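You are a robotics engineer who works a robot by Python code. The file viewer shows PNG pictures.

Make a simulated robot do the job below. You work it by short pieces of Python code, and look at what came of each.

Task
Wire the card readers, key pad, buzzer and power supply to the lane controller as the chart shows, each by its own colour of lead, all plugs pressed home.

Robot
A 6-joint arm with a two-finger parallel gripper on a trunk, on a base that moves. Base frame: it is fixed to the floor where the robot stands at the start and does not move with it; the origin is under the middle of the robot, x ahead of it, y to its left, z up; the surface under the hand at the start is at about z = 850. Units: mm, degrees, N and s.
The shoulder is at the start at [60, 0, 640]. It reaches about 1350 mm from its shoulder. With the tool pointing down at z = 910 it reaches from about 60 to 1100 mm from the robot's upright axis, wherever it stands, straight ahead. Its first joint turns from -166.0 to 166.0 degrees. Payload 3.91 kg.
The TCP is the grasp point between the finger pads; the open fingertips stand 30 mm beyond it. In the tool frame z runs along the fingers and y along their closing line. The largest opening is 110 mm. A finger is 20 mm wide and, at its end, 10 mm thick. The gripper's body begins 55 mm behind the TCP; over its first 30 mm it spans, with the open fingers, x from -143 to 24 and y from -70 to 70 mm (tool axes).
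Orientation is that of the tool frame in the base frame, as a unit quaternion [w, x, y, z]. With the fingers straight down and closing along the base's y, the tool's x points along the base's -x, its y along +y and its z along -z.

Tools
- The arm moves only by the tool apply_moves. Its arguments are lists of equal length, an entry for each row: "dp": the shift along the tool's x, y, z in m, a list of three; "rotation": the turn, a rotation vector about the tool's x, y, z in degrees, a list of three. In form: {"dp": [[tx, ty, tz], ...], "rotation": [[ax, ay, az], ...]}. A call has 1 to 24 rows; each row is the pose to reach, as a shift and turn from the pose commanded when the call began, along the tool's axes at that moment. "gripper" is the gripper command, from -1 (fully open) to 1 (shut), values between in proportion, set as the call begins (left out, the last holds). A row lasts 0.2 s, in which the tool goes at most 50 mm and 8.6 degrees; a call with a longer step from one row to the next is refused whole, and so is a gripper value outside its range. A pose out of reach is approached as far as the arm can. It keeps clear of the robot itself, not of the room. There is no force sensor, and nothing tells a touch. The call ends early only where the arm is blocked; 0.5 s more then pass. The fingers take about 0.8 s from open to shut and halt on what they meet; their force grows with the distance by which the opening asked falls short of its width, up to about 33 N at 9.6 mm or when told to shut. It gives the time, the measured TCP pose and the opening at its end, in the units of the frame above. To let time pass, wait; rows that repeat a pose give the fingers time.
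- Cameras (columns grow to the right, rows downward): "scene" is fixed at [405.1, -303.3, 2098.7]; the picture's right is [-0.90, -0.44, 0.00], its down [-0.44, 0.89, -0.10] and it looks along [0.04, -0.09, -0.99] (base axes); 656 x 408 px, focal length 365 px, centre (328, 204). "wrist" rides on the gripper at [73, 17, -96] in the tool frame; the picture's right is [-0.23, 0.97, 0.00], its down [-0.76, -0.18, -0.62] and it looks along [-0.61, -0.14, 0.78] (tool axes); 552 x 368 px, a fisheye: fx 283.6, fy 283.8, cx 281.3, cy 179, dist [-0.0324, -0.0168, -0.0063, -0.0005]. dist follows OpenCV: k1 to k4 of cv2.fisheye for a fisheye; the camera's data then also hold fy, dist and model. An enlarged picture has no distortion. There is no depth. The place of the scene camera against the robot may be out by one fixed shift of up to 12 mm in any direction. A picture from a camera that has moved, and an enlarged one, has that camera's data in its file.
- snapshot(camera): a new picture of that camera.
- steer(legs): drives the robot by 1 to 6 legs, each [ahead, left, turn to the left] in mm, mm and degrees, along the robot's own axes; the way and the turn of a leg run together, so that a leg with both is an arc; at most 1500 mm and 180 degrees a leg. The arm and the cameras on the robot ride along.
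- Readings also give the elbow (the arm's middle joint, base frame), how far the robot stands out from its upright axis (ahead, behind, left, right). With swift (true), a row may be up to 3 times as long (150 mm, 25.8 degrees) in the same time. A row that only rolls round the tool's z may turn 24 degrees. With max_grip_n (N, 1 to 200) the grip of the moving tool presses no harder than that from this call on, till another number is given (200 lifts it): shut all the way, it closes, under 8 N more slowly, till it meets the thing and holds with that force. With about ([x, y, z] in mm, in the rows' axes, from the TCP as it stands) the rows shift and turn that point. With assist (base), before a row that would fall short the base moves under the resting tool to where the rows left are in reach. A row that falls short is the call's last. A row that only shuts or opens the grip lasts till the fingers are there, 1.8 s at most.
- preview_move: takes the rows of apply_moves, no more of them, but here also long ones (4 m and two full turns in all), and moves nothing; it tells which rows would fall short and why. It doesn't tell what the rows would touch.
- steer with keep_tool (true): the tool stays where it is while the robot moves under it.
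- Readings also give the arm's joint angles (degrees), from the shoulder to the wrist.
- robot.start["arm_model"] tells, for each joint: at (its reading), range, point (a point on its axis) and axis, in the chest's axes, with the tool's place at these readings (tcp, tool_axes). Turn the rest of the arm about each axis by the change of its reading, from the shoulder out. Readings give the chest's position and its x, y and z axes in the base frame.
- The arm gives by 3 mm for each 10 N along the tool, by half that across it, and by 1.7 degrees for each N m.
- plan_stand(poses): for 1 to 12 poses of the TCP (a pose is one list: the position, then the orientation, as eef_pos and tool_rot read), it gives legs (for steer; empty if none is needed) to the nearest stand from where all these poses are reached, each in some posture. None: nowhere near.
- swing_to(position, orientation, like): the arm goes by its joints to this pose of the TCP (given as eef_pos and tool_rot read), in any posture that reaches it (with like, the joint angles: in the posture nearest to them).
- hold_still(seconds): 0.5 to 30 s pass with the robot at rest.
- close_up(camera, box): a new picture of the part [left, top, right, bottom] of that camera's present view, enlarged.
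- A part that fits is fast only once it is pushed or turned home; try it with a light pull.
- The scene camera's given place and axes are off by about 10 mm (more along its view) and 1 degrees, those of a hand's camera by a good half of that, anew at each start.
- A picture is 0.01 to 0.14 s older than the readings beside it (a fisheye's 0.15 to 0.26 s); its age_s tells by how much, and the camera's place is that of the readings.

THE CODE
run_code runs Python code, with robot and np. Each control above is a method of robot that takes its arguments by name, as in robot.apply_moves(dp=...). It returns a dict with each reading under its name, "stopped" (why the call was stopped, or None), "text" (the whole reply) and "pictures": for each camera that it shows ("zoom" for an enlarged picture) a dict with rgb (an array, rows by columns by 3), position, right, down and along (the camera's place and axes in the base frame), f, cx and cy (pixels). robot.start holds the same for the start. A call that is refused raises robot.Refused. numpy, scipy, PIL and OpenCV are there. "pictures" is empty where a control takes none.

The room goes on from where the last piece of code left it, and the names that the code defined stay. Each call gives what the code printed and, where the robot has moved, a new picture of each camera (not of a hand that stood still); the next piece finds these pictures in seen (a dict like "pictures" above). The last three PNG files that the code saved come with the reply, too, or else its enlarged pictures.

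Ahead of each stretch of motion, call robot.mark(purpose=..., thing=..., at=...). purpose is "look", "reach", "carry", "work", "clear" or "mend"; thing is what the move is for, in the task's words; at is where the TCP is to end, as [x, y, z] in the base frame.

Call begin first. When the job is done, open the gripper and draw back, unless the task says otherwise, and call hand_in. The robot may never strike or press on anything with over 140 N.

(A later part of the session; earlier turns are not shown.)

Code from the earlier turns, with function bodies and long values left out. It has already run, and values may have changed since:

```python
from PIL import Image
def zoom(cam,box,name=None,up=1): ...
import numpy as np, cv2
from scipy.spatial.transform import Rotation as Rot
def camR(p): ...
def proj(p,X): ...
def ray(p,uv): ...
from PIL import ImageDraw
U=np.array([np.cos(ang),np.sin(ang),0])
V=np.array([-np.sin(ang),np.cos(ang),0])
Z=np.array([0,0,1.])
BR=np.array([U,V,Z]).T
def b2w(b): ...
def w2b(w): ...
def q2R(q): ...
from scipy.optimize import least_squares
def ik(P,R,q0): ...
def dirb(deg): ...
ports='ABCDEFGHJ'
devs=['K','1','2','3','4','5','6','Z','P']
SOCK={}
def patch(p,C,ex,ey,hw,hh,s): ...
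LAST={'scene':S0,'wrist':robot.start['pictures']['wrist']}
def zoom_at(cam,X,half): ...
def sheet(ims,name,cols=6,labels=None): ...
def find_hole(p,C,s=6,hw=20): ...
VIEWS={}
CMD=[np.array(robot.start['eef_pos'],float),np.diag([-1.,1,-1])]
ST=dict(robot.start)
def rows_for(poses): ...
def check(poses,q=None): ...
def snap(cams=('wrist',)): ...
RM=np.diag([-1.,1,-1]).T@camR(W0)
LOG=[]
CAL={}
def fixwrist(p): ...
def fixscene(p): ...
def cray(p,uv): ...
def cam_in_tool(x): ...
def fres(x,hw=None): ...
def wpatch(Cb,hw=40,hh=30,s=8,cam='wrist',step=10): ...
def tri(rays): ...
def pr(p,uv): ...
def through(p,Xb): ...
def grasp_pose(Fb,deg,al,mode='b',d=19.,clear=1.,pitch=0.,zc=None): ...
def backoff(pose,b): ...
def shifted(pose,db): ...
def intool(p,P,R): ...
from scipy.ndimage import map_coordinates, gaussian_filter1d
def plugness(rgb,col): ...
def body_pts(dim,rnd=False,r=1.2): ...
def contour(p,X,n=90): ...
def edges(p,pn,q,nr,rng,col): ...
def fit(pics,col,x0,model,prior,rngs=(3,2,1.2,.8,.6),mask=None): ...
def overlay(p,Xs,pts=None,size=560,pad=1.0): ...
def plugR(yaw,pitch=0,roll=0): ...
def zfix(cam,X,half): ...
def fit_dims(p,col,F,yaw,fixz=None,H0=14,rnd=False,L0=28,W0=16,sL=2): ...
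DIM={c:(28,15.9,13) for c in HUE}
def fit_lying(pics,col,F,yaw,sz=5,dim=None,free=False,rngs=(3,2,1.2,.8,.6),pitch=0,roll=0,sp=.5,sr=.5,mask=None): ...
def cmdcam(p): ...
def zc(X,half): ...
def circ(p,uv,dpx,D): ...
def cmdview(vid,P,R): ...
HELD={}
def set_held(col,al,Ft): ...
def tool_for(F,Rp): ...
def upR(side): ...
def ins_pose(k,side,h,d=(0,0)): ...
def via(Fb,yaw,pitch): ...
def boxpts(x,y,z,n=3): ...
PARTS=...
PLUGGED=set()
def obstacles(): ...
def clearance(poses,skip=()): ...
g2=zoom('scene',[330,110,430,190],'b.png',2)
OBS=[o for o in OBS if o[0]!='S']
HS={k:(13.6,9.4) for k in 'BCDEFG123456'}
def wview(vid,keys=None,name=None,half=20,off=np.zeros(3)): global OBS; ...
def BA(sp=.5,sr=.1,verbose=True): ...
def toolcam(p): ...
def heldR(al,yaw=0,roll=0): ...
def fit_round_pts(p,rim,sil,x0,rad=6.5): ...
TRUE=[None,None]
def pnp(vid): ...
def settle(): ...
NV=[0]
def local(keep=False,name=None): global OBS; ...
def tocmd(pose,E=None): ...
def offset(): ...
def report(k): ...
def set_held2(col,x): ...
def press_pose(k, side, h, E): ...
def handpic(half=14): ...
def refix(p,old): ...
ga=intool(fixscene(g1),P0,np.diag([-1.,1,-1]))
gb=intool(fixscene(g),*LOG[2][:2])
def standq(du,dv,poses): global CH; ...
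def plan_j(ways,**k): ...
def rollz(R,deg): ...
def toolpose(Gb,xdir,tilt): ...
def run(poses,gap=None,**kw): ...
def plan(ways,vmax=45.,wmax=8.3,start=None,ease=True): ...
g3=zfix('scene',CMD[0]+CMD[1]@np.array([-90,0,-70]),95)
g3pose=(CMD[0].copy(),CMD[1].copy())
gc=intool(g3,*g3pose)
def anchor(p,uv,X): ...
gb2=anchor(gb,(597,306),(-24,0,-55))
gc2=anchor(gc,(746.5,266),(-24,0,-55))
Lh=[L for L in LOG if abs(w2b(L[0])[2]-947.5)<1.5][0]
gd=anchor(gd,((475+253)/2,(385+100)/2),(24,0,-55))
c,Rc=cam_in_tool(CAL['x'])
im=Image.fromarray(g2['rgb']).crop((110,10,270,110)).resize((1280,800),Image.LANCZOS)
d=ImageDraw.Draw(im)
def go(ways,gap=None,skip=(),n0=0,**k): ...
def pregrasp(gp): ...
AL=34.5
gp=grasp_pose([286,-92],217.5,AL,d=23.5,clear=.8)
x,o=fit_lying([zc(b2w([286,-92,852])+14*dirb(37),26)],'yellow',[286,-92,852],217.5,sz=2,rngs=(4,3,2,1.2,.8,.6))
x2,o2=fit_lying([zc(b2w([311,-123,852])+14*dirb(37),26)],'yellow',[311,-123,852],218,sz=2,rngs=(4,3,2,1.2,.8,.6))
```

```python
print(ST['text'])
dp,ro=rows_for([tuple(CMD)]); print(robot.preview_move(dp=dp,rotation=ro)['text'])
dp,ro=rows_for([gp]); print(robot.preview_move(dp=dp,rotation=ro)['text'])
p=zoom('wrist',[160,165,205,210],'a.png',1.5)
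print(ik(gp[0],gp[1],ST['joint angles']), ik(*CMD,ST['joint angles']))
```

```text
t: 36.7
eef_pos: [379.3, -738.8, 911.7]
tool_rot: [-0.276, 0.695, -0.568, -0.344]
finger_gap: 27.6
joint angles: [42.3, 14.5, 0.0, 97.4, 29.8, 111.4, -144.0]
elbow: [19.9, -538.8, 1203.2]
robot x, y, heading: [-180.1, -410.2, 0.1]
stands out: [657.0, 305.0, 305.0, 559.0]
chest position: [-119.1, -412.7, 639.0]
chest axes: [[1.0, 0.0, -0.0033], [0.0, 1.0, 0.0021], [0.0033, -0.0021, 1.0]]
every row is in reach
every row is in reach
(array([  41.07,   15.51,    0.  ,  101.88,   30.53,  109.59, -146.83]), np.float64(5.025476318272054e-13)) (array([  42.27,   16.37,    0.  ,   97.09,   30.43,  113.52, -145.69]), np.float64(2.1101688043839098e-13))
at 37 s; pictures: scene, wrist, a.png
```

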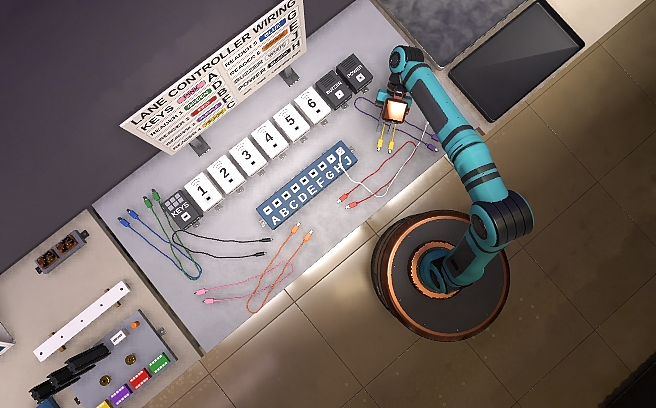

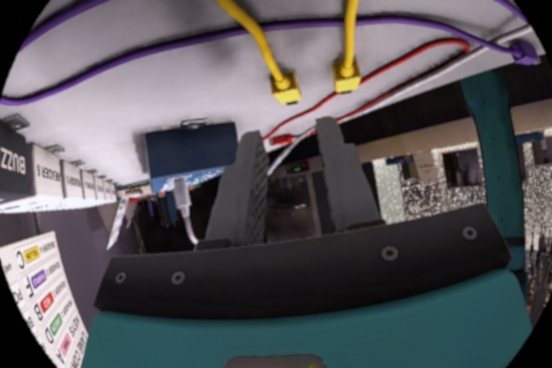

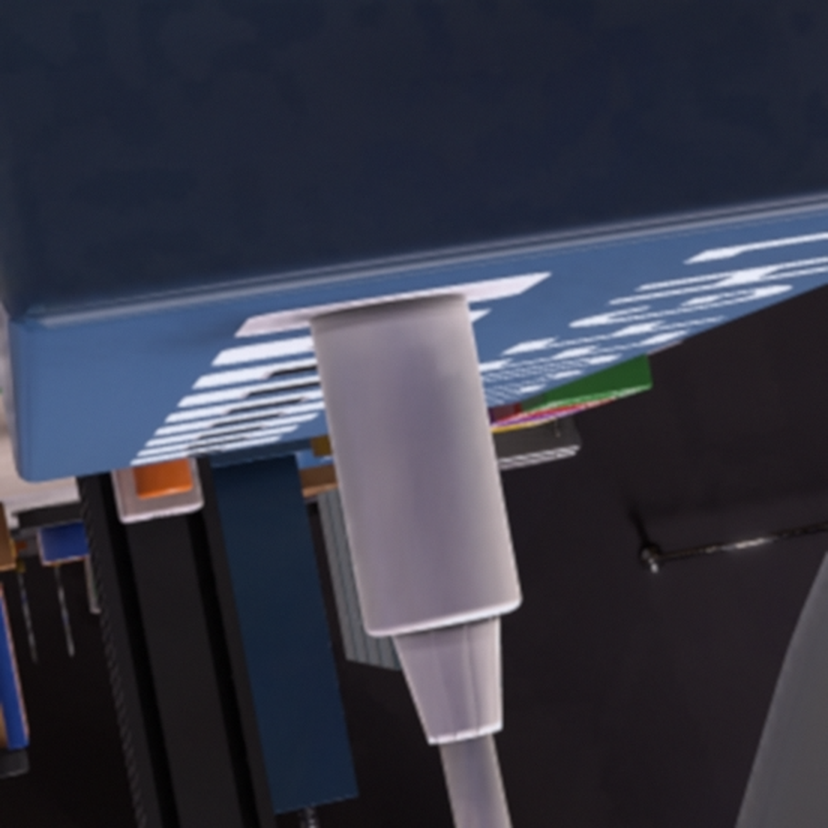

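```python
for a in (-8,-5,-3,-1,1,2,3,4,5,6,8):
    t=robot.preview_move(dp=[[0,0,0]],rotation=[[0,a,0]])['text']; print(a,t[:330])
ps_=plan([pregrasp(gp)],start=(b2w([343.04,-49.6,978.5]),toolpose([335,-55,955],380,20)[1]))
for P,R in ps_[-3:]: print(w2b(P),np.degrees(Rot.from_matrix(R@CMD[1].T).as_rotvec())@BR)
```

```text
-8 would fall short: row 1 (row 1: the arm would meet the robot's body; short by 0.0 mm and 8.0 degrees; no clear posture reaches the last pose from here; it does with the base -71.0 mm ahead and -71.0 to the left; it does with the tool turned by [1.0, -7.0, -13.0] degrees about the base axes; with assist the robot looks for a plac
-5 would fall short: row 1 (row 1: the arm would meet the robot's body; short by 0.0 mm and 5.0 degrees; no clear posture reaches the last pose from here; it does with the base -71.0 mm ahead and -71.0 to the left; it does with the tool turned by [2.0, -8.0, -13.0] degrees about the base axes; with assist the robot looks for a plac
-3 would fall short: row 1 (row 1: the arm would meet the robot's body; short by 0.0 mm and 3.0 degrees; no clear posture reaches the last pose from here; it does with the base -100.0 mm ahead and 0.0 to the left; it does with the tool turned by [2.0, -8.0, -12.0] degrees about the base axes; with assist the robot looks for a place
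-1 every row is in reach
1 every row is in reach
2 every row is in reach
3 every row is in reach
4 every row is in reach
5 every row is in reach
6 every row is in reach
8 every row is in reach
[342.26 -49.84 926.92] [ 5.14 -9.37 -5.08]
[341.3  -49.95 911.52] [ 1.71 -3.12 -1.69]
[340.69 -50.04 903.76] [0. 0. 0.]
at 37 s; pictures: scene, wrist
```

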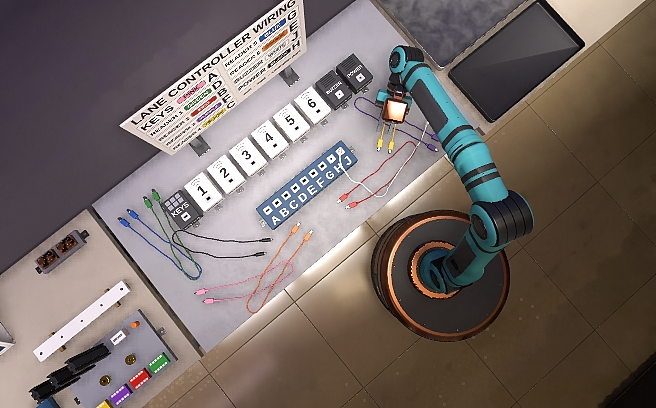

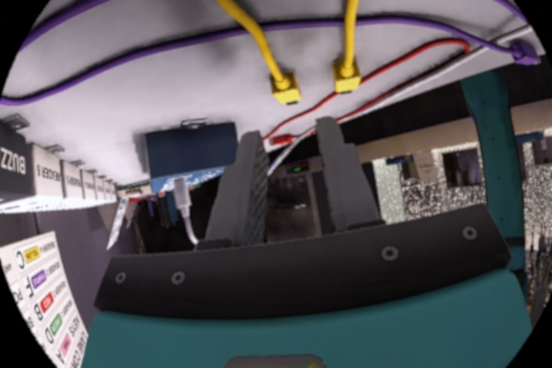

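```python
CMD[0],CMD[1]=ps_[-2][0].copy(),ps_[-2][1].copy()
x,o=fit_lying([zc(b2w([286,-92,852])+14*dirb(37),26)],'yellow',[286,-92,852],217.5,sz=2,rngs=(4,3,2,1.2,.8,.6))
x2,o2=fit_lying([zc(b2w([311,-123,852])+14*dirb(37),26)],'yellow',[311,-123,852],218,sz=2,rngs=(4,3,2,1.2,.8,.6))
def preview(ps):
    out=[]
    if len(ps)>24: ps=[ps[i] for i in np.linspace(0,len(ps)-1,24).round().astype(int)]
    dp,ro=rows_for(ps); t=robot.preview_move(dp=dp,rotation=ro)['text']
    if t!='every row is in reach': print(t)
    return t=='every row is in reach'
gp=grasp_pose(x[:2],x[3],AL,d=23.5,clear=.8,zc=x[2]-6.5)
ps=plan([gp],vmax=16,wmax=2); print(len(ps),preview(ps)); check(ps)
# size of the seated white plug, from the side
pw=zc(SOCK['J']+Z*14,26)
def model(y): return [SOCK['J']+BR@y[:3]+body_pts((y[3],y[4],13),True)@upR(0).T]
c=pw['position']; d=ray(pw,np.array(pw['rgb'].shape[1::-1])/2)[0]
Image.fromarray(pw['rgb']).resize((1104,1104),Image.LANCZOS).save('a.png'); print(w2b(c))
```

```text
yellow [286.24 -91.58 853.92 217.72  -0.26   0.13  28.    15.9   13.  ] [75] 69 0.05 sd [0.81 0.57 0.28 0.3  0.39 0.4 ]
yellow [ 309.99 -123.8   853.9   217.84    0.5     0.01   28.     15.9    13.  ] [72] 67 0.04 sd [0.77 0.69 0.29 0.31 0.48 0.41]
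4 True
qmin [  41.   15.    0.   98.   30.  110. -147.    0.] qmax [  42.   16.    0.  102.   30.  111. -144.    0.] maxstep [0. 1. 0. 2. 0. 0. 1. 0.]
[448.86  12.17 913.15]
at 37 s; pictures: scene, wrist, a.png
```

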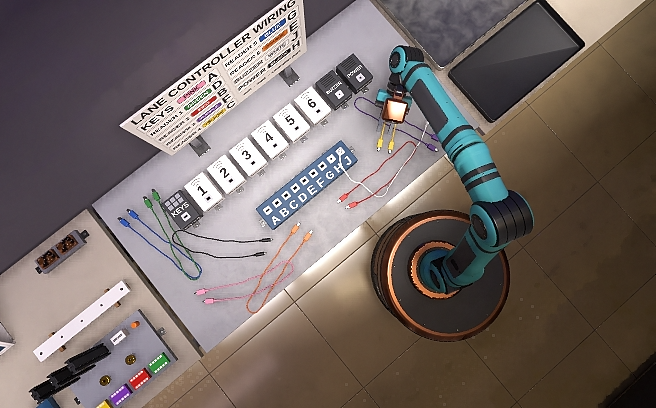

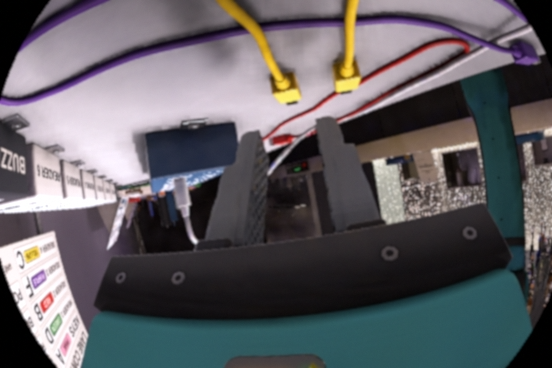

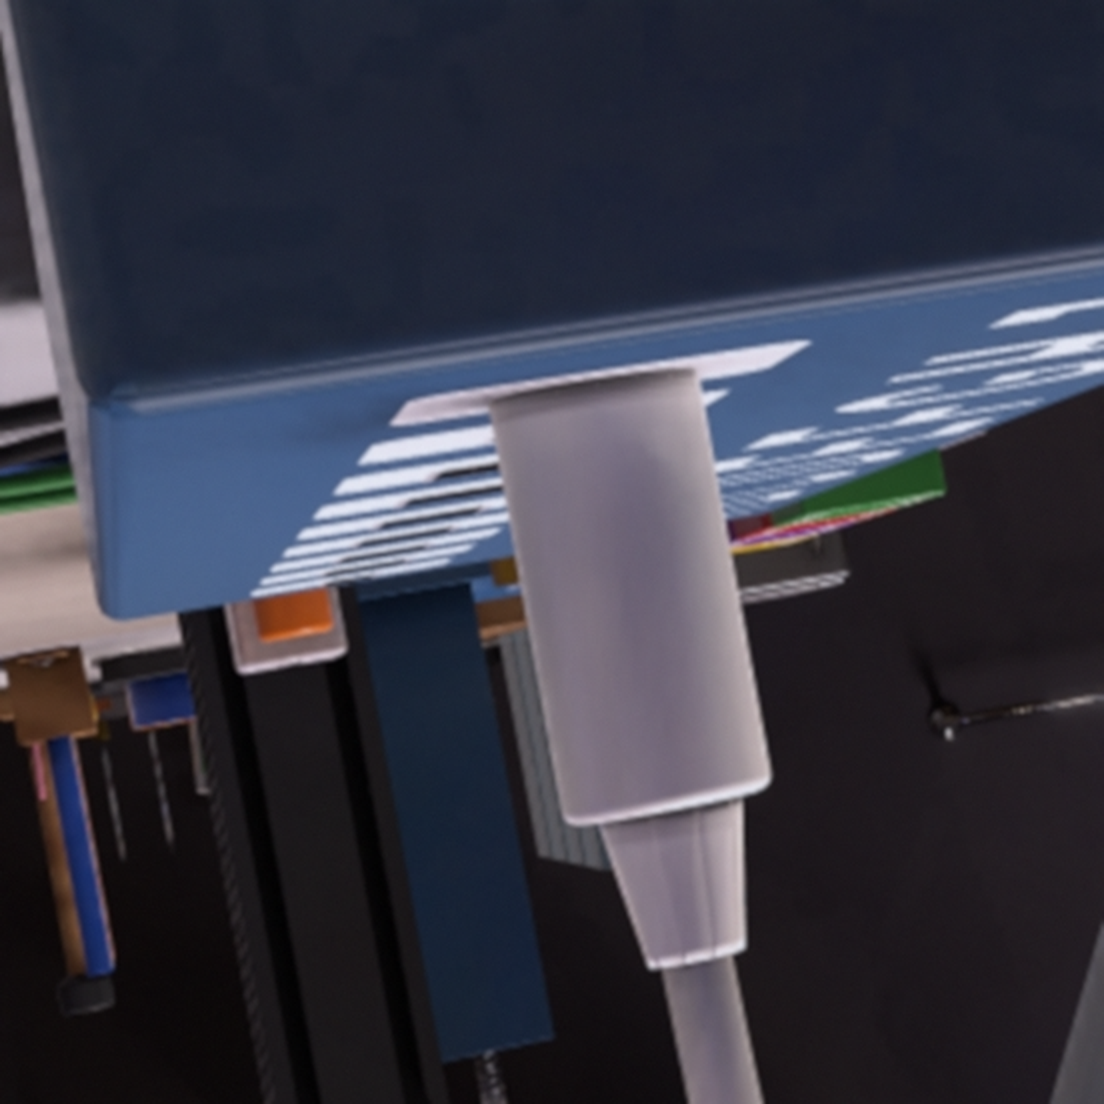

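```python
nrm=(SOCK['J']-c); nrm[2]=0; nrm/=np.linalg.norm(nrm)
pts=[]
for uv in ((493,402),(566,822),(697,372),(771,783)):
    d=ray(pw,np.array(uv)/2)[0]; pts.append(c+d*((SOCK['J']-c)@nrm)/(d@nrm))
pts=np.array(pts); print('white D,L',np.linalg.norm(pts[0]-pts[2]),np.linalg.norm(pts[1]-pts[3]),np.linalg.norm(pts[0]-pts[1]),w2b(pts))
def close(): return run([tuple(CMD)],gap=0)
r=run(ps); r=close(); snap()
set_held('yellow',AL,(b2w(x[:3])-CMD[0])@CMD[1]); print(HELD['F'])
pg=handpic(16); Image.fromarray(pg['rgb']).resize((1104,1104),Image.LANCZOS).save('a.png')
```

```text
white D,L 12.660322720281224 12.802818403194754 27.682680598639642 [[162.91 -17.6  891.57]
 [162.87 -17.28 919.25]
 [164.35 -30.18 891.78]
 [164.33 -30.   919.35]]
t 38.0 tcp [317.93 -68.2  874.8 ] err [-1.97 -2.66  1.35] rot [-0.4   0.44  0.08] gap 27.6 q [41.0, 15.0, 0.0, 102.1, 30.7, 110.3, -146.8] 
t 38.7 tcp [318.19 -68.52 874.9 ] err [-1.72 -2.98  1.45] rot [-0.16  0.33 -0.  ] gap 14.9 q [41.1, 14.9, 0.0, 102.1, 30.7, 110.1, -146.9] 
[-8.01  0.   46.14]
at 39 s; pictures: scene, wrist, a.png
```

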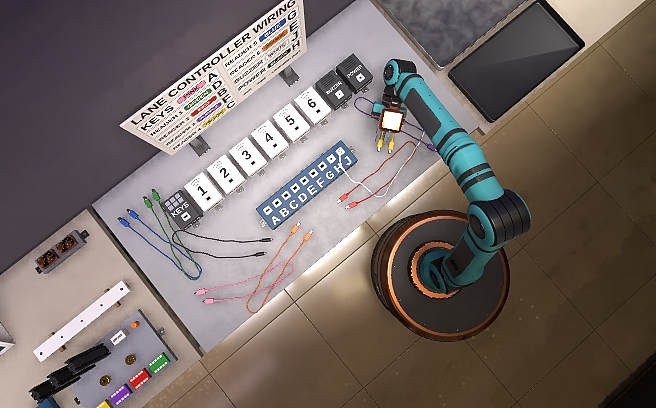

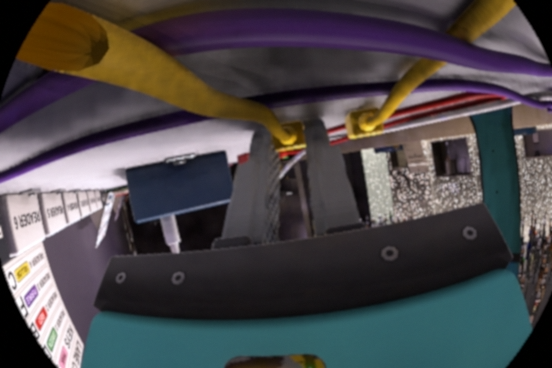

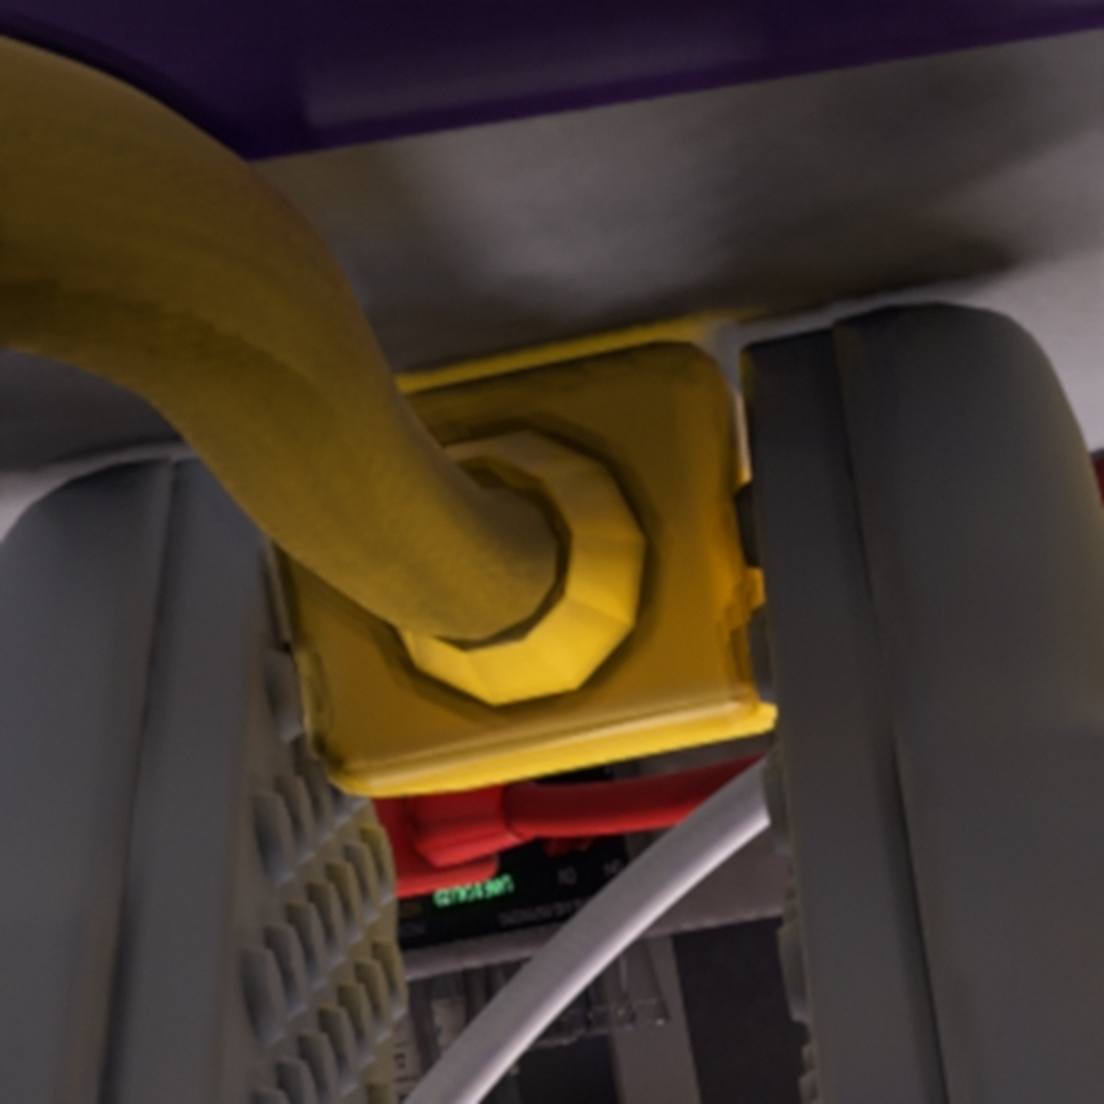

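```python
def go(ways,gap=None,skip=(),n0=0,dry=False,minc=2,**k):
    ps=plan(ways,**k); Q=check(ps); clearance(ps[n0:],skip); ok=preview(ps); print('rows',len(ps))
    if dry: return ps
    assert ok and np.abs(Q[:,5]).max()<114.5 and np.abs(Q[:,6]).max()<171 and Q[:,7].max()<1 and np.abs(Q[:,4]).max()<160, 'limit'
    r=run(ps,gap)
    if np.degrees(Rot.from_matrix(q2R(r['tool_rot'])@CMD[1].T).magnitude())>1.2: print('!!! ORIENTATION OFF',r['text'])
    return r
side=180; k='4'
ways=[via([290,-82,888],216,16),via([255,15,955],205,45),via([90,105,960],186,80),ins_pose(k,side,45,(8,-2)),ins_pose(k,side,22)]
robot.mark(purpose='carry',thing='yellow lead to reader 4',at=[float(v) for v in ins_pose(k,side,0)[0]])
go(ways,n0=2); settle(); local(keep=True,name='b.png'); report(k)
ph=handpic(16); Image.fromarray(ph['rgb']).resize((1104,1104),Image.LANCZOS).save('a.png')
```

```text
qmin [  -2.    8.    0.   68.  -31.   84. -146.    0.] qmax [ 41.  28.   0. 101.  29. 108. -65.   0.] maxstep [ 5.  4.  0.  4.  7.  5. 10.  0.]
clear [(21.6, ('bulge', 'dev2'), 12)]
rows 15
t 42.6 tcp [-17.87 135.92 954.5 ] err [-1.58 -2.26  1.64] rot [-0.27  0.22 -0.27] gap 14.9 q [-2.0, 27.2, 0.0, 69.4, -30.7, 98.6, -64.4] 
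t 43.2 tcp [-17.34 136.93 953.8 ] err [-1.04 -1.25  0.94] rot [-0.27  0.22 -0.27] gap 14.9 q [-1.9, 27.3, 0.0, 69.3, -30.8, 98.6, -64.5] 
holes [('C', [7.1, -8.3])]
true-cmd [-7.24  6.71 -1.57] rot [ 0.04  0.01 -0.12] n 1 rms 0.02 sd [2.34 2.29 3.48]
F-sock [-7.25  6.72 20.43] tip-sock [-7.25  6.73  6.93] tilt [-0.01  0.04] n 179.9
at 43 s; pictures: scene, wrist, b.png, a.png
```

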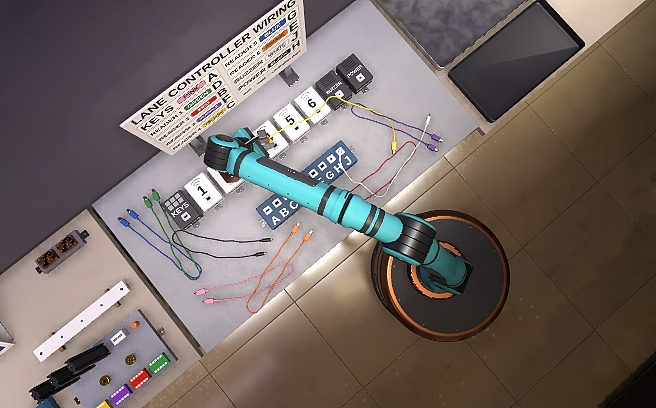

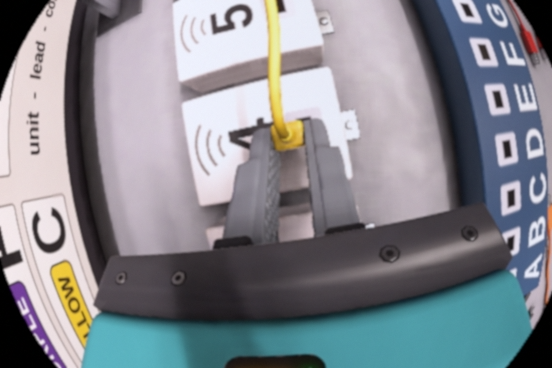

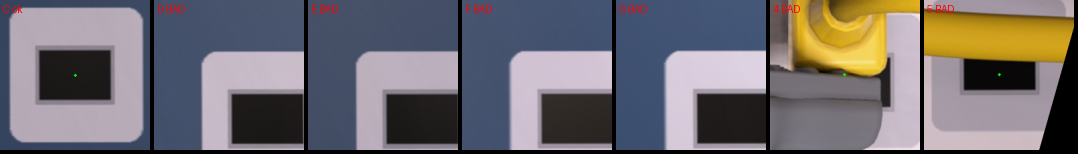

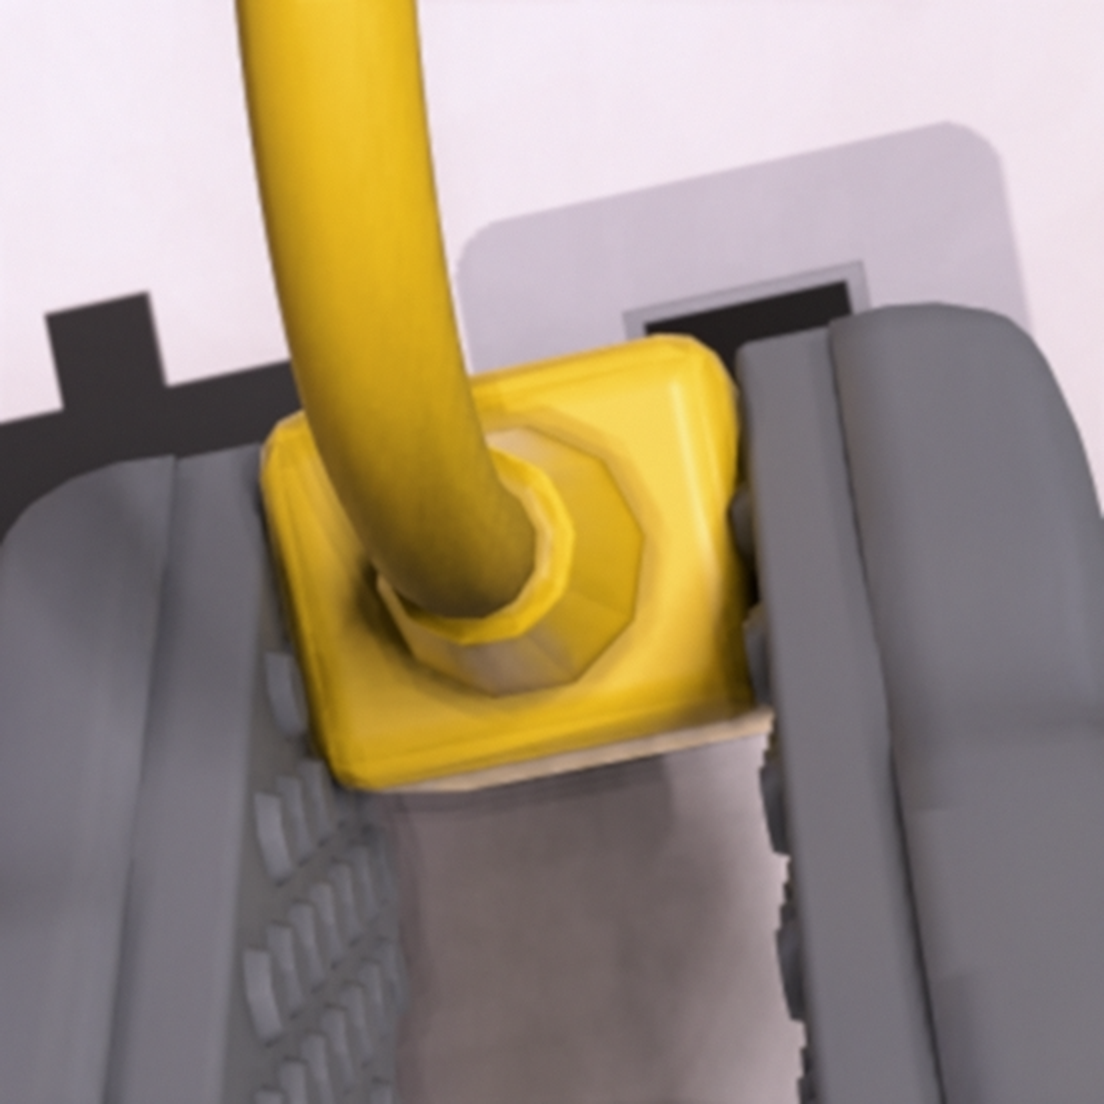

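```python
def truecam(p):
    c,R=cam_in_tool(CAL['x']); q=dict(p); q['position']=TRUE[0]+TRUE[1]@c; q['right'],q['down'],q['along']=(TRUE[1]@R).T; return q
def zt(X,half):
    keep=LAST['wrist']; LAST['wrist']=truecam(keep)
    try: return truecam(zoom_at('wrist',X,half))
    finally: LAST['wrist']=keep
def raybox(c,D,lo,hi):
    with np.errstate(divide='ignore',invalid='ignore'):
        t0=(np.array(lo)-c)/D; t1=(np.array(hi)-c)/D
    return np.minimum(t0,t1).max(1)<np.maximum(t0,t1).min(1)
def hidden(Xw,holding=True):
    c,_=cam_in_tool(CAL['x']); D=(np.atleast_2d(Xw)-TRUE[0])@TRUE[1]-c; g=ST['finger_gap']/2; m=1.3
    h=raybox(c,D,(-26,-62,-200),(26,62,-53))
    for s in (1,-1):
        for z0,z1,w in ((8,30+m,11.5),(-60,14,18)):
            y=sorted((s*(g-m),s*(g+w+m))); h|=raybox(c,D,(-10-m,y[0],z0),(10+m,y[1],z1))
    if holding:
        h|=raybox((c-HELD['F'])@HELD['R'],D@HELD['R'],(-40,-9,-7.6),(14,9,7.6))
    return h
HSZ={k:(13.6,9.6) for k in 'BCDEFG123456'}; HSZ.update(A=(13.6,6.1),K=(13.6,6.1),H=(7.,7.),P=(7.,7.),J=(5.,5.),Z=(5.,5.))
def edge_samples(k):
    out=[]
    for n in ((1,0),(-1,0),(0,1),(0,-1)):
        n=np.array(n,float); t=n[::-1]
        for a in np.linspace(-9,9,7): out.append(('c',n*12.5+t*a,n))
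        if k not in 'HJPZ':
            hn=abs(n@HSZ[k])/2; ht=abs(t@HSZ[k])/2-1
            for a in np.linspace(-ht,ht,5): out.append(('h',n*hn+t*a,n))
    if k in 'HJPZ':
        for a in np.arange(16)*np.pi/8: n=np.array([np.cos(a),np.sin(a)]); out.append(('h',n*HSZ[k][0]/2,n))
    return out
def edge_obs(p,k,rng,holding=True):
    es=edge_samples(k); s=np.arange(-rng-1,rng+1.001,.1); res=[]
    img=p['rgb'].astype(np.float32); h,w=img.shape[:2]
    for ty,b,n in es:
        X0=SOCK[k]+U*b[0]+V*b[1]-(COLZ*Z if ty=='c' else 0); N=U*n[0]+V*n[1]; T=np.cross(Z,N)
        if hidden([X0-N*.8,X0+N*.8],holding).any() or (k in PLUGGED and ty=='h'): continue
        prof=0; bad=False
        for a in (-.4,0,.4):
            q=proj(p,X0+T*a+s[:,None]*N)-.5
            if q.min()<1 or q[:,0].max()>w-2 or q[:,1].max()>h-2: bad=True;break
            prof=prof+np.stack([map_coordinates(img[...,c],[q[:,1],q[:,0]],order=1) for c in range(3)],-1)/3
        if bad: continue
        g=prof.mean(1); pol=1 if (ty=='h' or k in '123456') else -1
        d=gaussian_filter1d(g,1.2,order=1)*pol; d2=d.copy(); d2[:9]=0; d2[-9:]=0; j=np.argmax(d2)
        if d2[j]<=0: continue
        a,bb=prof[j-6],prof[j+6]; sat=lambda c:(c.max()-c.min())/max(c.max(),1)
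        if ty=='h': ok=a.mean()<.45*bb.mean() and a.mean()<85 and sat(bb)<.2 and a.max()-a.min()<25
        elif k in '123456': ok=.62<a.mean()/bb.mean()<.93 and sat(a)<.2 and sat(bb)<.2
        elif k in ports: ok=sat(a)<.2 and bb[2]>bb[0]*1.25 and bb[1]>bb[0]*1.1 and a.mean()>1.4*bb.mean()
        else: ok=sat(a)<.2 and sat(bb)<.3 and a.mean()>1.7*bb.mean()
        if not ok: continue
        ww=np.maximum(d[j-5:j+6]-.3*d[j],0); e=(ww*s[j-5:j+6]).sum()/ww.sum()
        dc=(X0+N*e-p['position'])@camR(p); res.append((k,ty,X0,N,dc/np.linalg.norm(dc),e))
    return res
COLZ=.3
def visible_keys(maxd=330):
    L=truecam(LAST['wrist']); ks=[]
    for k in list(ports)+devs:
        X=SOCK[k]; q=proj(L,X)[0]; d=X-L['position']
        if 20<q[0]<535 and -8<q[1]<262-0.1*(q[0]-100) and -d[2]/np.linalg.norm(d)>.42 and np.linalg.norm(d)<maxd: ks.append(k)
    return ks
def set_true(e):
    G=CMD[0]+CMD[1]@np.array([0,0,25.]); dR=Rot.from_rotvec(np.radians(e[3:])).as_matrix()
    TRUE[1]=dR@CMD[1]; TRUE[0]=G+e[:3]+dR@(CMD[0]-G)
ELAST=[np.zeros(6)]
def local2(e0=None,target=None,holding=True,name=None,sr=.5,coarse=True):
    e=np.array(ELAST[0] if e0 is None else e0,float); set_true(e); ks=visible_keys()
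    pics={}
    for k in ks:
        try: pics[k]=zt(SOCK[k],27)
        except Exception as ex: pass
    ct,Rt=cam_in_tool(CAL['x'])
    def solve_(pts,eds,e):
        def f(e):
            set_true(e); c=TRUE[0]+TRUE[1]@ct; R=TRUE[1]@Rt; r=[]
            for k,d in pts: X=(SOCK[k]-c)@R; r.extend((X-d*(X@d))/.15)
            if eds:
                D=np.array([o[4] for o in eds])@R.T; X0=np.array([o[2] for o in eds]); N=np.array([o[3] for o in eds])
                X=c+D*((X0[:,2]-c[2])/D[:,2])[:,None]; r.extend(((X-X0)*N).sum(1)/np.array([.1 if o[0]==target else .2 for o in eds]))
            return np.r_[r,e[:3]/15,e[3:]/sr]
        s=least_squares(f,e,loss='cauchy' if eds else 'soft_l1',f_scale=1.5); set_true(s.x); return s
    if coarse:
        pts=[]
        for k,p in pics.items():
            if k in PLUGGED or hidden([SOCK[k]],holding)[0]: continue
            C,im,sz=find_hole(p,SOCK[k],s=6,hw=22)
            if C is not None and abs(sz[0]/HS[k][0]-1)<.13 and abs(sz[1]/HS[k][1]-1)<.15 and abs(sz[2]/(sz[0]*sz[1])-(.785 if k in 'HJPZ' else .97))<.09:
                d=(C-p['position'])@camR(p); pts.append((k,d/np.linalg.norm(d)))
        if pts: e=solve_(pts,[],e).x
    else: pts=[]
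    for rg in (2.2,1.,.6):
        eds=[]
        for k in pics: pics[k]=truecam(pics[k]); eds+=edge_obs(pics[k],k,rg,holding)
        s=solve_([],eds,e); e=s.x
    res=s.fun[:len(eds)]*np.array([.1 if o[0]==target else .2 for o in eds]); sd=np.sqrt(np.diag(np.linalg.pinv(s.jac.T@s.jac)))
    print('true-cmd',e[:3]@BR,'rot',e[3:]@BR,'holes',[k for k,_ in pts],'edges',{k:(sum(o[0]==k for o in eds),round(float(np.median(np.abs(res[[o[0]==k for o in eds]]))),2)) for k in pics if any(o[0]==k for o in eds)},'sd',sd[:3])
    ELAST[0]=e; LOC.update(eds=eds,res=res,pics=pics,pts=pts)
    ims=[]
    for k in ([target] if target in pics else [])+[k for k in pics if k!=target][:3]:
        im=patch(truecam(pics[k]),SOCK[k],U,V,20,20,10).copy()
        for o,rr in zip(eds,res):
            if o[0]==k:
                b=(o[2]-SOCK[k])@BR; cv2.circle(im,(int(200+b[0]*10),int(200-b[1]*10)),2,(0,255,0) if abs(rr)<.25 else (255,0,0),-1)
        ims.append(im)
    if name: sheet(ims,name,4)
    return e
LOC={}
del VIEWS['v%d'%NV[0]]; OBS=[o for o in OBS if o[0] in VIEWS]
e=local2(np.r_[BR@np.array([-7,7,-1.5]),0,0,-.7],'4',name='a.png'); report('4')
for ty in 'ch':
    for ax,nm in ((U,'u'),(V,'v')):
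        print(ty,nm,[(k,round(float(np.mean([r for o,r in zip(LOC['eds'],LOC['res']) if o[0]==k and o[1]==ty and abs(o[3]@ax)>.9] or [9])),2)) for k in LOC['pics']])
```

```text
true-cmd [-6.51  7.2   0.11] rot [ 0.4   0.17 -0.21] holes ['D', 'E', 'F', 'G'] edges {'C': (20, 0.1), 'D': (48, 0.09), 'E': (48, 0.12), 'F': (48, 0.1), 'G': (48, 0.12), '4': (8, 0.04), '5': (31, 0.13)} sd [0.08 0.09 0.16]
F-sock [-6.58  7.33 22.09] tip-sock [-6.62  7.43  8.59] tilt [-0.17  0.4 ] n 179.8
c u [('C', 0.16), ('D', -0.07), ('E', -0.17), ('F', -0.07), ('G', -0.08), ('4', 0.04), ('5', 0.08)]
c v [('C', -0.01), ('D', -0.02), ('E', -0.02), ('F', -0.01), ('G', -0.02), ('4', -0.19), ('5', -0.02)]
h u [('C', -0.1), ('D', -0.18), ('E', -0.18), ('F', -0.17), ('G', -0.18), ('4', 9.0), ('5', -0.15)]
h v [('C', -0.43), ('D', -0.23), ('E', -0.24), ('F', -0.23), ('G', -0.24), ('4', 9.0), ('5', -0.15)]
at 43 s; pictures: a.png
```

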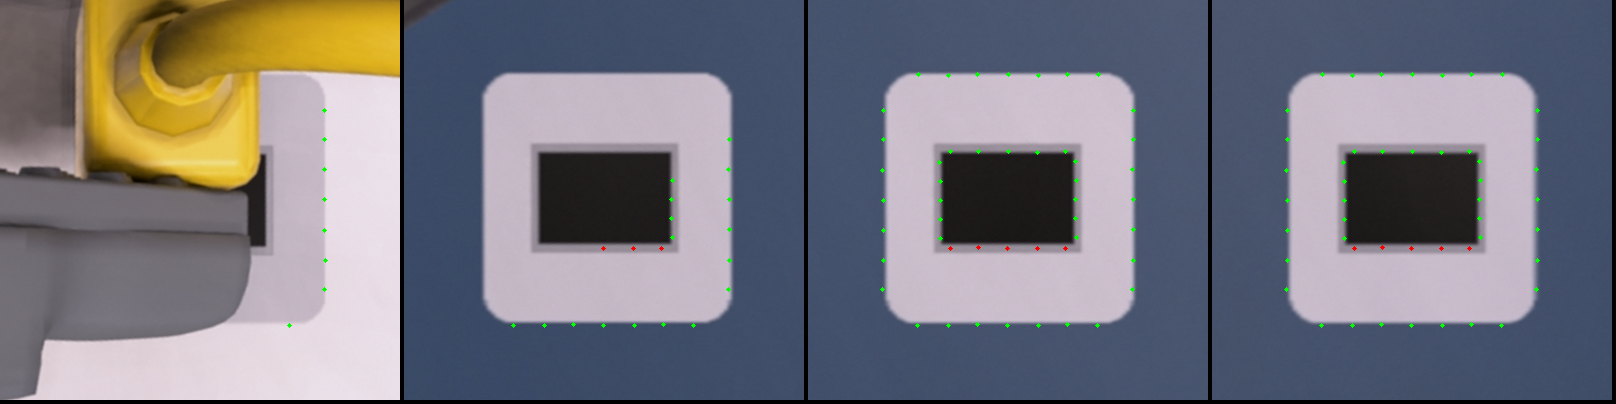

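```python
HSZ={k:(13.25,9.2) for k in 'BCDEFG123456'}; HSZ.update(A=(13.25,5.7),K=(13.25,5.7),H=(6.7,6.7),P=(6.7,6.7),J=(4.7,4.7),Z=(4.7,4.7)); COLZ=.15
def fit_held(p,x0,col,sal=3,sax=2.,rngs=(1.5,1,.6,.4),size=900):
    p=toolcam(p); rnd=col in('white','black'); x0=np.array(x0,float); B=body_pts(DIM[col],rnd)
    def model(x): return [x[:3]+B@heldR(*x[3:6]).T]
    R0_=heldR(x0[3])
    def prior(x): d=(x[:3]-x0[:3])@R0_; return np.r_[d[0]/sax,x[1]/.5,d[2]/3,(x[3]-x0[3])/sal,x[4]/.3,x[5]/.5]
    x,inf=fit([p],col,x0,model,prior,rngs)
    print('held',x,inf['n'],inf['inl'],round(inf['med'],2),'sd',inf['sd'],'d',((x[:3]-x0[:3])@R0_))
    rear=x[:3]+(B[B[:,0]<-DIM[col][0]+2.5])@heldR(*x[3:6]).T
    return x,overlay(p,model(x)+[rear],inf['data'][0][3],size,.62)
xh,o=fit_held(ph,[*HELD['F'],AL,0,0],'yellow')
xg,o2=fit_held(pg,[*HELD['F'],AL,0,0],'yellow')
sheet([o,o2],'a.png')
```

```text
held [-8.37 -0.65 47.66 32.19 -0.12 -0.13] [71] 57 0.04 sd [0.59 0.16 0.93 0.31 0.27 0.38] d [ 1.46 -0.65 -0.56]
held [-8.32 -0.75 46.22 34.64 -0.25 -0.04] [74] 59 0.1 sd [0.63 0.14 0.99 0.36 0.27 0.41] d [ 0.24 -0.75  0.21]
at 43 s; pictures: a.png
```

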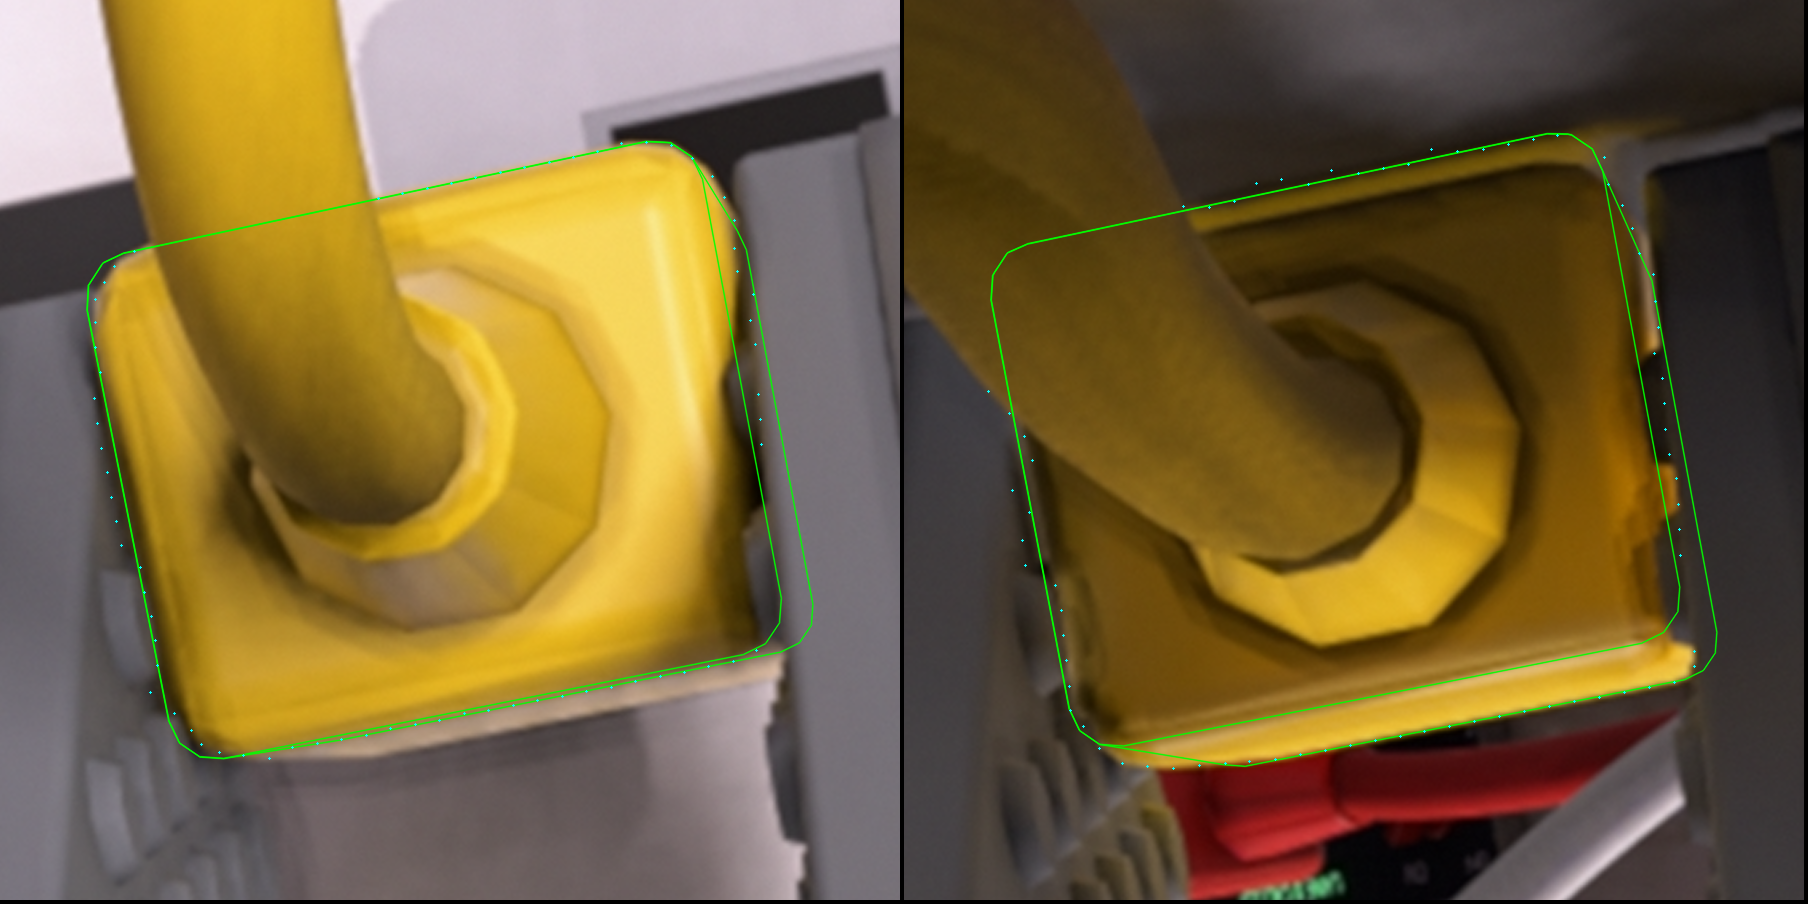

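```python
from scipy.signal import find_peaks
def rear_view(p,x,name=None,s=40):
    p=toolcam(p); R=heldR(*x[3:6]); C=np.array(x[:3])-R[:,0]*26.8
    im=patch(p,C,R[:,1],R[:,2],11,11,s); f=im.astype(np.float32); n=im.shape[0]
    def peaks(prof,sign):
        g=np.linalg.norm(gaussian_filter1d(prof,2,axis=0,order=1),axis=1); i,_=find_peaks(g,height=max(1.,.08*g.max()))
        return [(round(sign*((j+.5)/s-11),2),round(float(g[j]),1)) for j in i if abs((j+.5)/s-11)>5.3]
    for y0,y1 in ((-5.5,-3),(3,5.5)):
        print('n edges at y',y0,y1,peaks(np.median(f[:,int((11+y0)*s):int((11+y1)*s)],1),-1))
    for n0,n1 in ((-5,-3),(2,5)):
        print('y edges at n',n0,n1,[q for q in peaks(np.median(f[int((11-n1)*s):int((11-n0)*s)],0),1) if abs(q[0])>6.5])
    c=(p['position']-C)@R; print('cam in plug frame',c)
    im=Image.fromarray(im); d=ImageDraw.Draw(im,'RGBA')
    for a in range(-10,11):
        d.line([((11+a)*s,0),((11+a)*s,14)],fill=(0,255,255,255)); d.text(((11+a)*s+2,14),str(a),fill=(0,255,255,255))
        d.line([(0,(11-a)*s),(14,(11-a)*s)],fill=(0,255,255,255)); d.text((16,(11-a)*s-5),str(a),fill=(0,255,255,255))
    W,H=DIM[HELD['col']][1:]
    if HELD['col'] in('white','black'): d.ellipse([(11-W/2)*s,(11-W/2)*s,(11+W/2)*s,(11+W/2)*s],outline=(0,255,0,140))
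    else: d.rectangle([(11-W/2)*s,(11-H/2)*s,(11+W/2)*s,(11+H/2)*s],outline=(0,255,0,140))
    if name: im.save(name)
    return np.array(im),c
x0=np.r_[HELD['F'],AL,0,0]
a,c=rear_view(ph,x0); b,_=rear_view(pg,x0); sheet([a,b],'a.png')
```

```text
n edges at y -5.5 -3 [(np.float64(8.36), 2.2), (np.float64(7.64), 12.1), (np.float64(7.24), 6.8), (np.float64(6.76), 4.2), (np.float64(6.21), 1.9), (np.float64(5.99), 1.3), (np.float64(5.36), 1.0), (np.float64(-6.11), 1.1)]
n edges at y 3 5.5 [(np.float64(7.99), 1.7), (np.float64(7.79), 8.7), (np.float64(7.21), 10.1), (np.float64(6.54), 3.3), (np.float64(6.41), 3.5), (np.float64(5.84), 2.1), (np.float64(5.64), 2.0), (np.float64(5.39), 2.7), (np.float64(-5.81), 12.0), (np.float64(-10.66), 6.5)]
y edges at n -5 -3 [(np.float64(-9.04), 1.8), (np.float64(-8.84), 2.9), (np.float64(-8.61), 1.9), (np.float64(-8.29), 10.1), (np.float64(-6.51), 2.2), (np.float64(6.96), 3.0), (np.float64(7.86), 21.7), (np.float64(8.09), 6.4), (np.float64(8.24), 7.1)]
y edges at n 2 5 [(np.float64(-10.14), 2.9), (np.float64(-9.84), 1.2), (np.float64(-9.66), 1.4), (np.float64(-9.34), 3.3), (np.float64(-8.59), 4.6), (np.float64(-8.24), 7.1), (np.float64(-7.81), 6.6), (np.float64(-7.56), 2.2), (np.float64(-7.29), 3.1), (np.float64(-6.91), 2.0), (np.float64(6.61), 2.2), (np.float64(6.96), 4.4), (np.float64(7.06), 4.5), (np.float64(7.49), 10.7), (np.float64(10.31), 1.1), (np.float64(10.94), 3.7)]
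cam in plug frame [-139.2    12.53   13.46]
n edges at y -5.5 -3 [(np.float64(10.91), 12.9), (np.float64(10.66), 4.1), (np.float64(10.39), 7.1), (np.float64(10.06), 12.4), (np.float64(9.61), 4.6), (np.float64(9.16), 3.8), (np.float64(7.69), 20.6), (np.float64(7.34), 3.6), (np.float64(7.01), 4.0), (np.float64(6.76), 8.0), (np.float64(6.39), 4.0), (np.float64(6.16), 6.5)]
n edges at y 3 5.5 [(np.float64(9.76), 10.3), (np.float64(8.59), 3.9), (np.float64(7.79), 25.6), (np.float64(7.34), 3.0), (np.float64(6.91), 7.4), (np.float64(6.59), 11.6), (np.float64(6.16), 4.1), (np.float64(-5.41), 2.6), (np.float64(-5.69), 11.8), (np.float64(-6.19), 7.0), (np.float64(-7.01), 2.1)]
y edges at n -5 -3 [(np.float64(-10.79), 1.4), (np.float64(-9.71), 4.3), (np.float64(-9.34), 1.2), (np.float64(7.64), 4.1), (np.float64(8.24), 7.0), (np.float64(8.59), 2.0)]
y edges at n 2 5 [(np.float64(-9.81), 1.0), (np.float64(-9.49), 2.3), (np.float64(-9.04), 1.2), (np.float64(-8.71), 1.2), (np.float64(-8.34), 5.8), (np.float64(-8.04), 3.5), (np.float64(-7.36), 2.4), (np.float64(6.81), 2.7), (np.float64(7.19), 5.9), (np.float64(7.54), 2.3), (np.float64(7.79), 1.6), (np.float64(10.41), 1.1)]
cam in plug frame [-139.2    12.53   13.46]
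at 43 s; pictures: a.png
```

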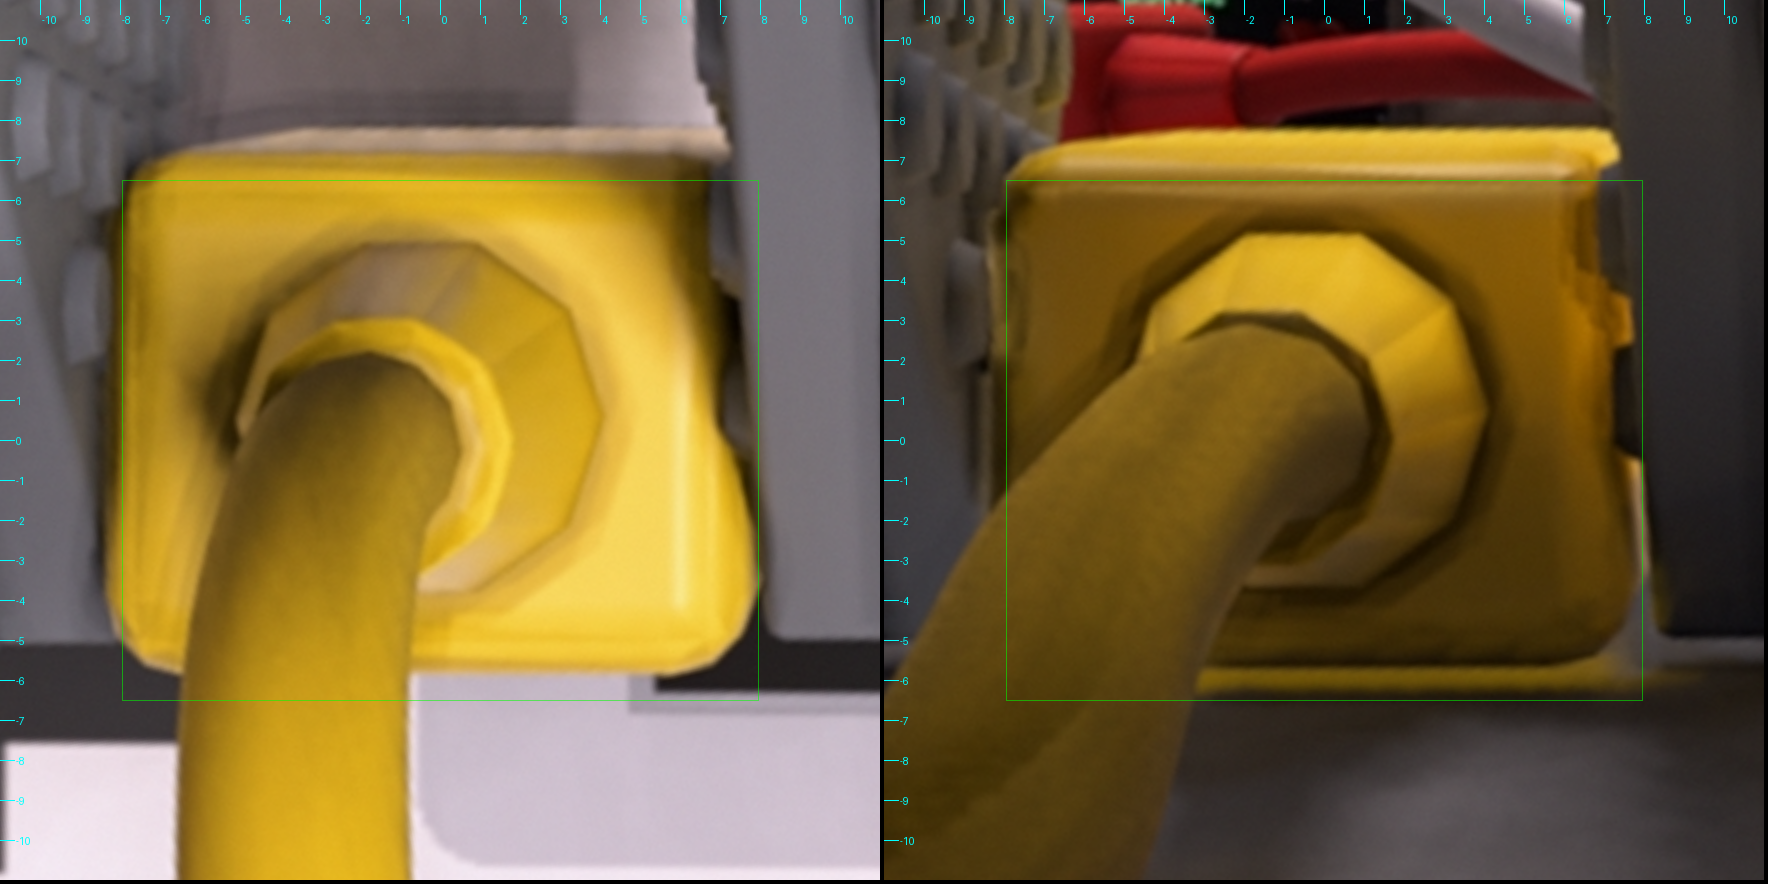

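```python
def held_from_edges(x0,nb,nft,yc,H=13.):
    """nb: rear face's lower edge, nft: front top edge as seen in the rear plane, yc: lateral centre"""
    x0=np.array(x0,float); R=heldR(*x0[3:6]); C=x0[:3]-R[:,0]*26.8; c=(cam_in_tool(CAL['x'])[0]-C)@R; D=-c[0]
    nr=nb+H/2; nf=c[2]+(nft-c[2])*(D+25.6)/D-H/2; da=np.arctan2(nf-nr,25.6)
    F=x0[:3]+R[:,2]*(nf+1.2*np.tan(da))+R[:,1]*yc
    print('rear n',round(nr,2),'front n',round(nf,2),'alpha',round(x0[3]+np.degrees(da),2),'F',F)
    set_held2(HELD['col'],[*F,x0[3]+np.degrees(da),0,0])
held_from_edges(x0,-5.8,7.77,-.4)
set_true(ELAST[0]); report('4'); E=offset()
robot.mark(purpose='work',thing='yellow plug into reader 4',at=[float(v) for v in ins_pose(k,side,0)[0]])
clearance([ins_pose(k,side,0)])
r=run([tocmd(ins_pose(k,side,h,d),E) for h,d in ((20,(-2,2)),(17.5,(0,0)),(16,(0,0)))]); settle(); local2(target=k,name='a.png',coarse=False); report(k)
```

```text
rear n 0.7 front n 0.22 alpha 33.43 F [-8.17 -0.4  46.02]
F-sock [-6.78  7.73 22.09] tip-sock [-6.56  7.83  8.6 ] tilt [0.9 0.4] n 179.8
clear [(2.9, ('bulge', 'dev2'), 0), (11.3, ('finger', 'dev4'), 0), (14.1, ('bulge', 'dev3'), 0)]
t 44.1 tcp [-10.25 129.14 948.9 ] err [-1.4  -1.53  1.83] rot [-0.31  0.27  0.29] gap 14.9 q [-1.4, 26.1, 0.0, 71.4, -29.8, 97.2, -64.9] 
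t 44.6 tcp [-10.27 128.7  948.6 ] err [-1.42 -1.98  1.53] rot [-0.31  0.27  0.29] gap 14.9 q [-1.4, 26.1, 0.0, 71.5, -29.8, 97.1, -64.9] 
true-cmd [-5.47  7.43 -0.02] rot [0.23 0.36 0.04] holes [] edges {'C': (3, 0.04), 'D': (48, 0.06), 'E': (48, 0.04), 'F': (48, 0.06), 'G': (48, 0.05), '4': (4, 0.05), '5': (30, 0.06)} sd [0.07 0.09 0.12]
F-sock [ 0.96  0.19 15.86] tip-sock [0.92 0.15 2.36] tilt [-0.19 -0.17] n -179.7
at 45 s; pictures: scene, wrist, a.png
```

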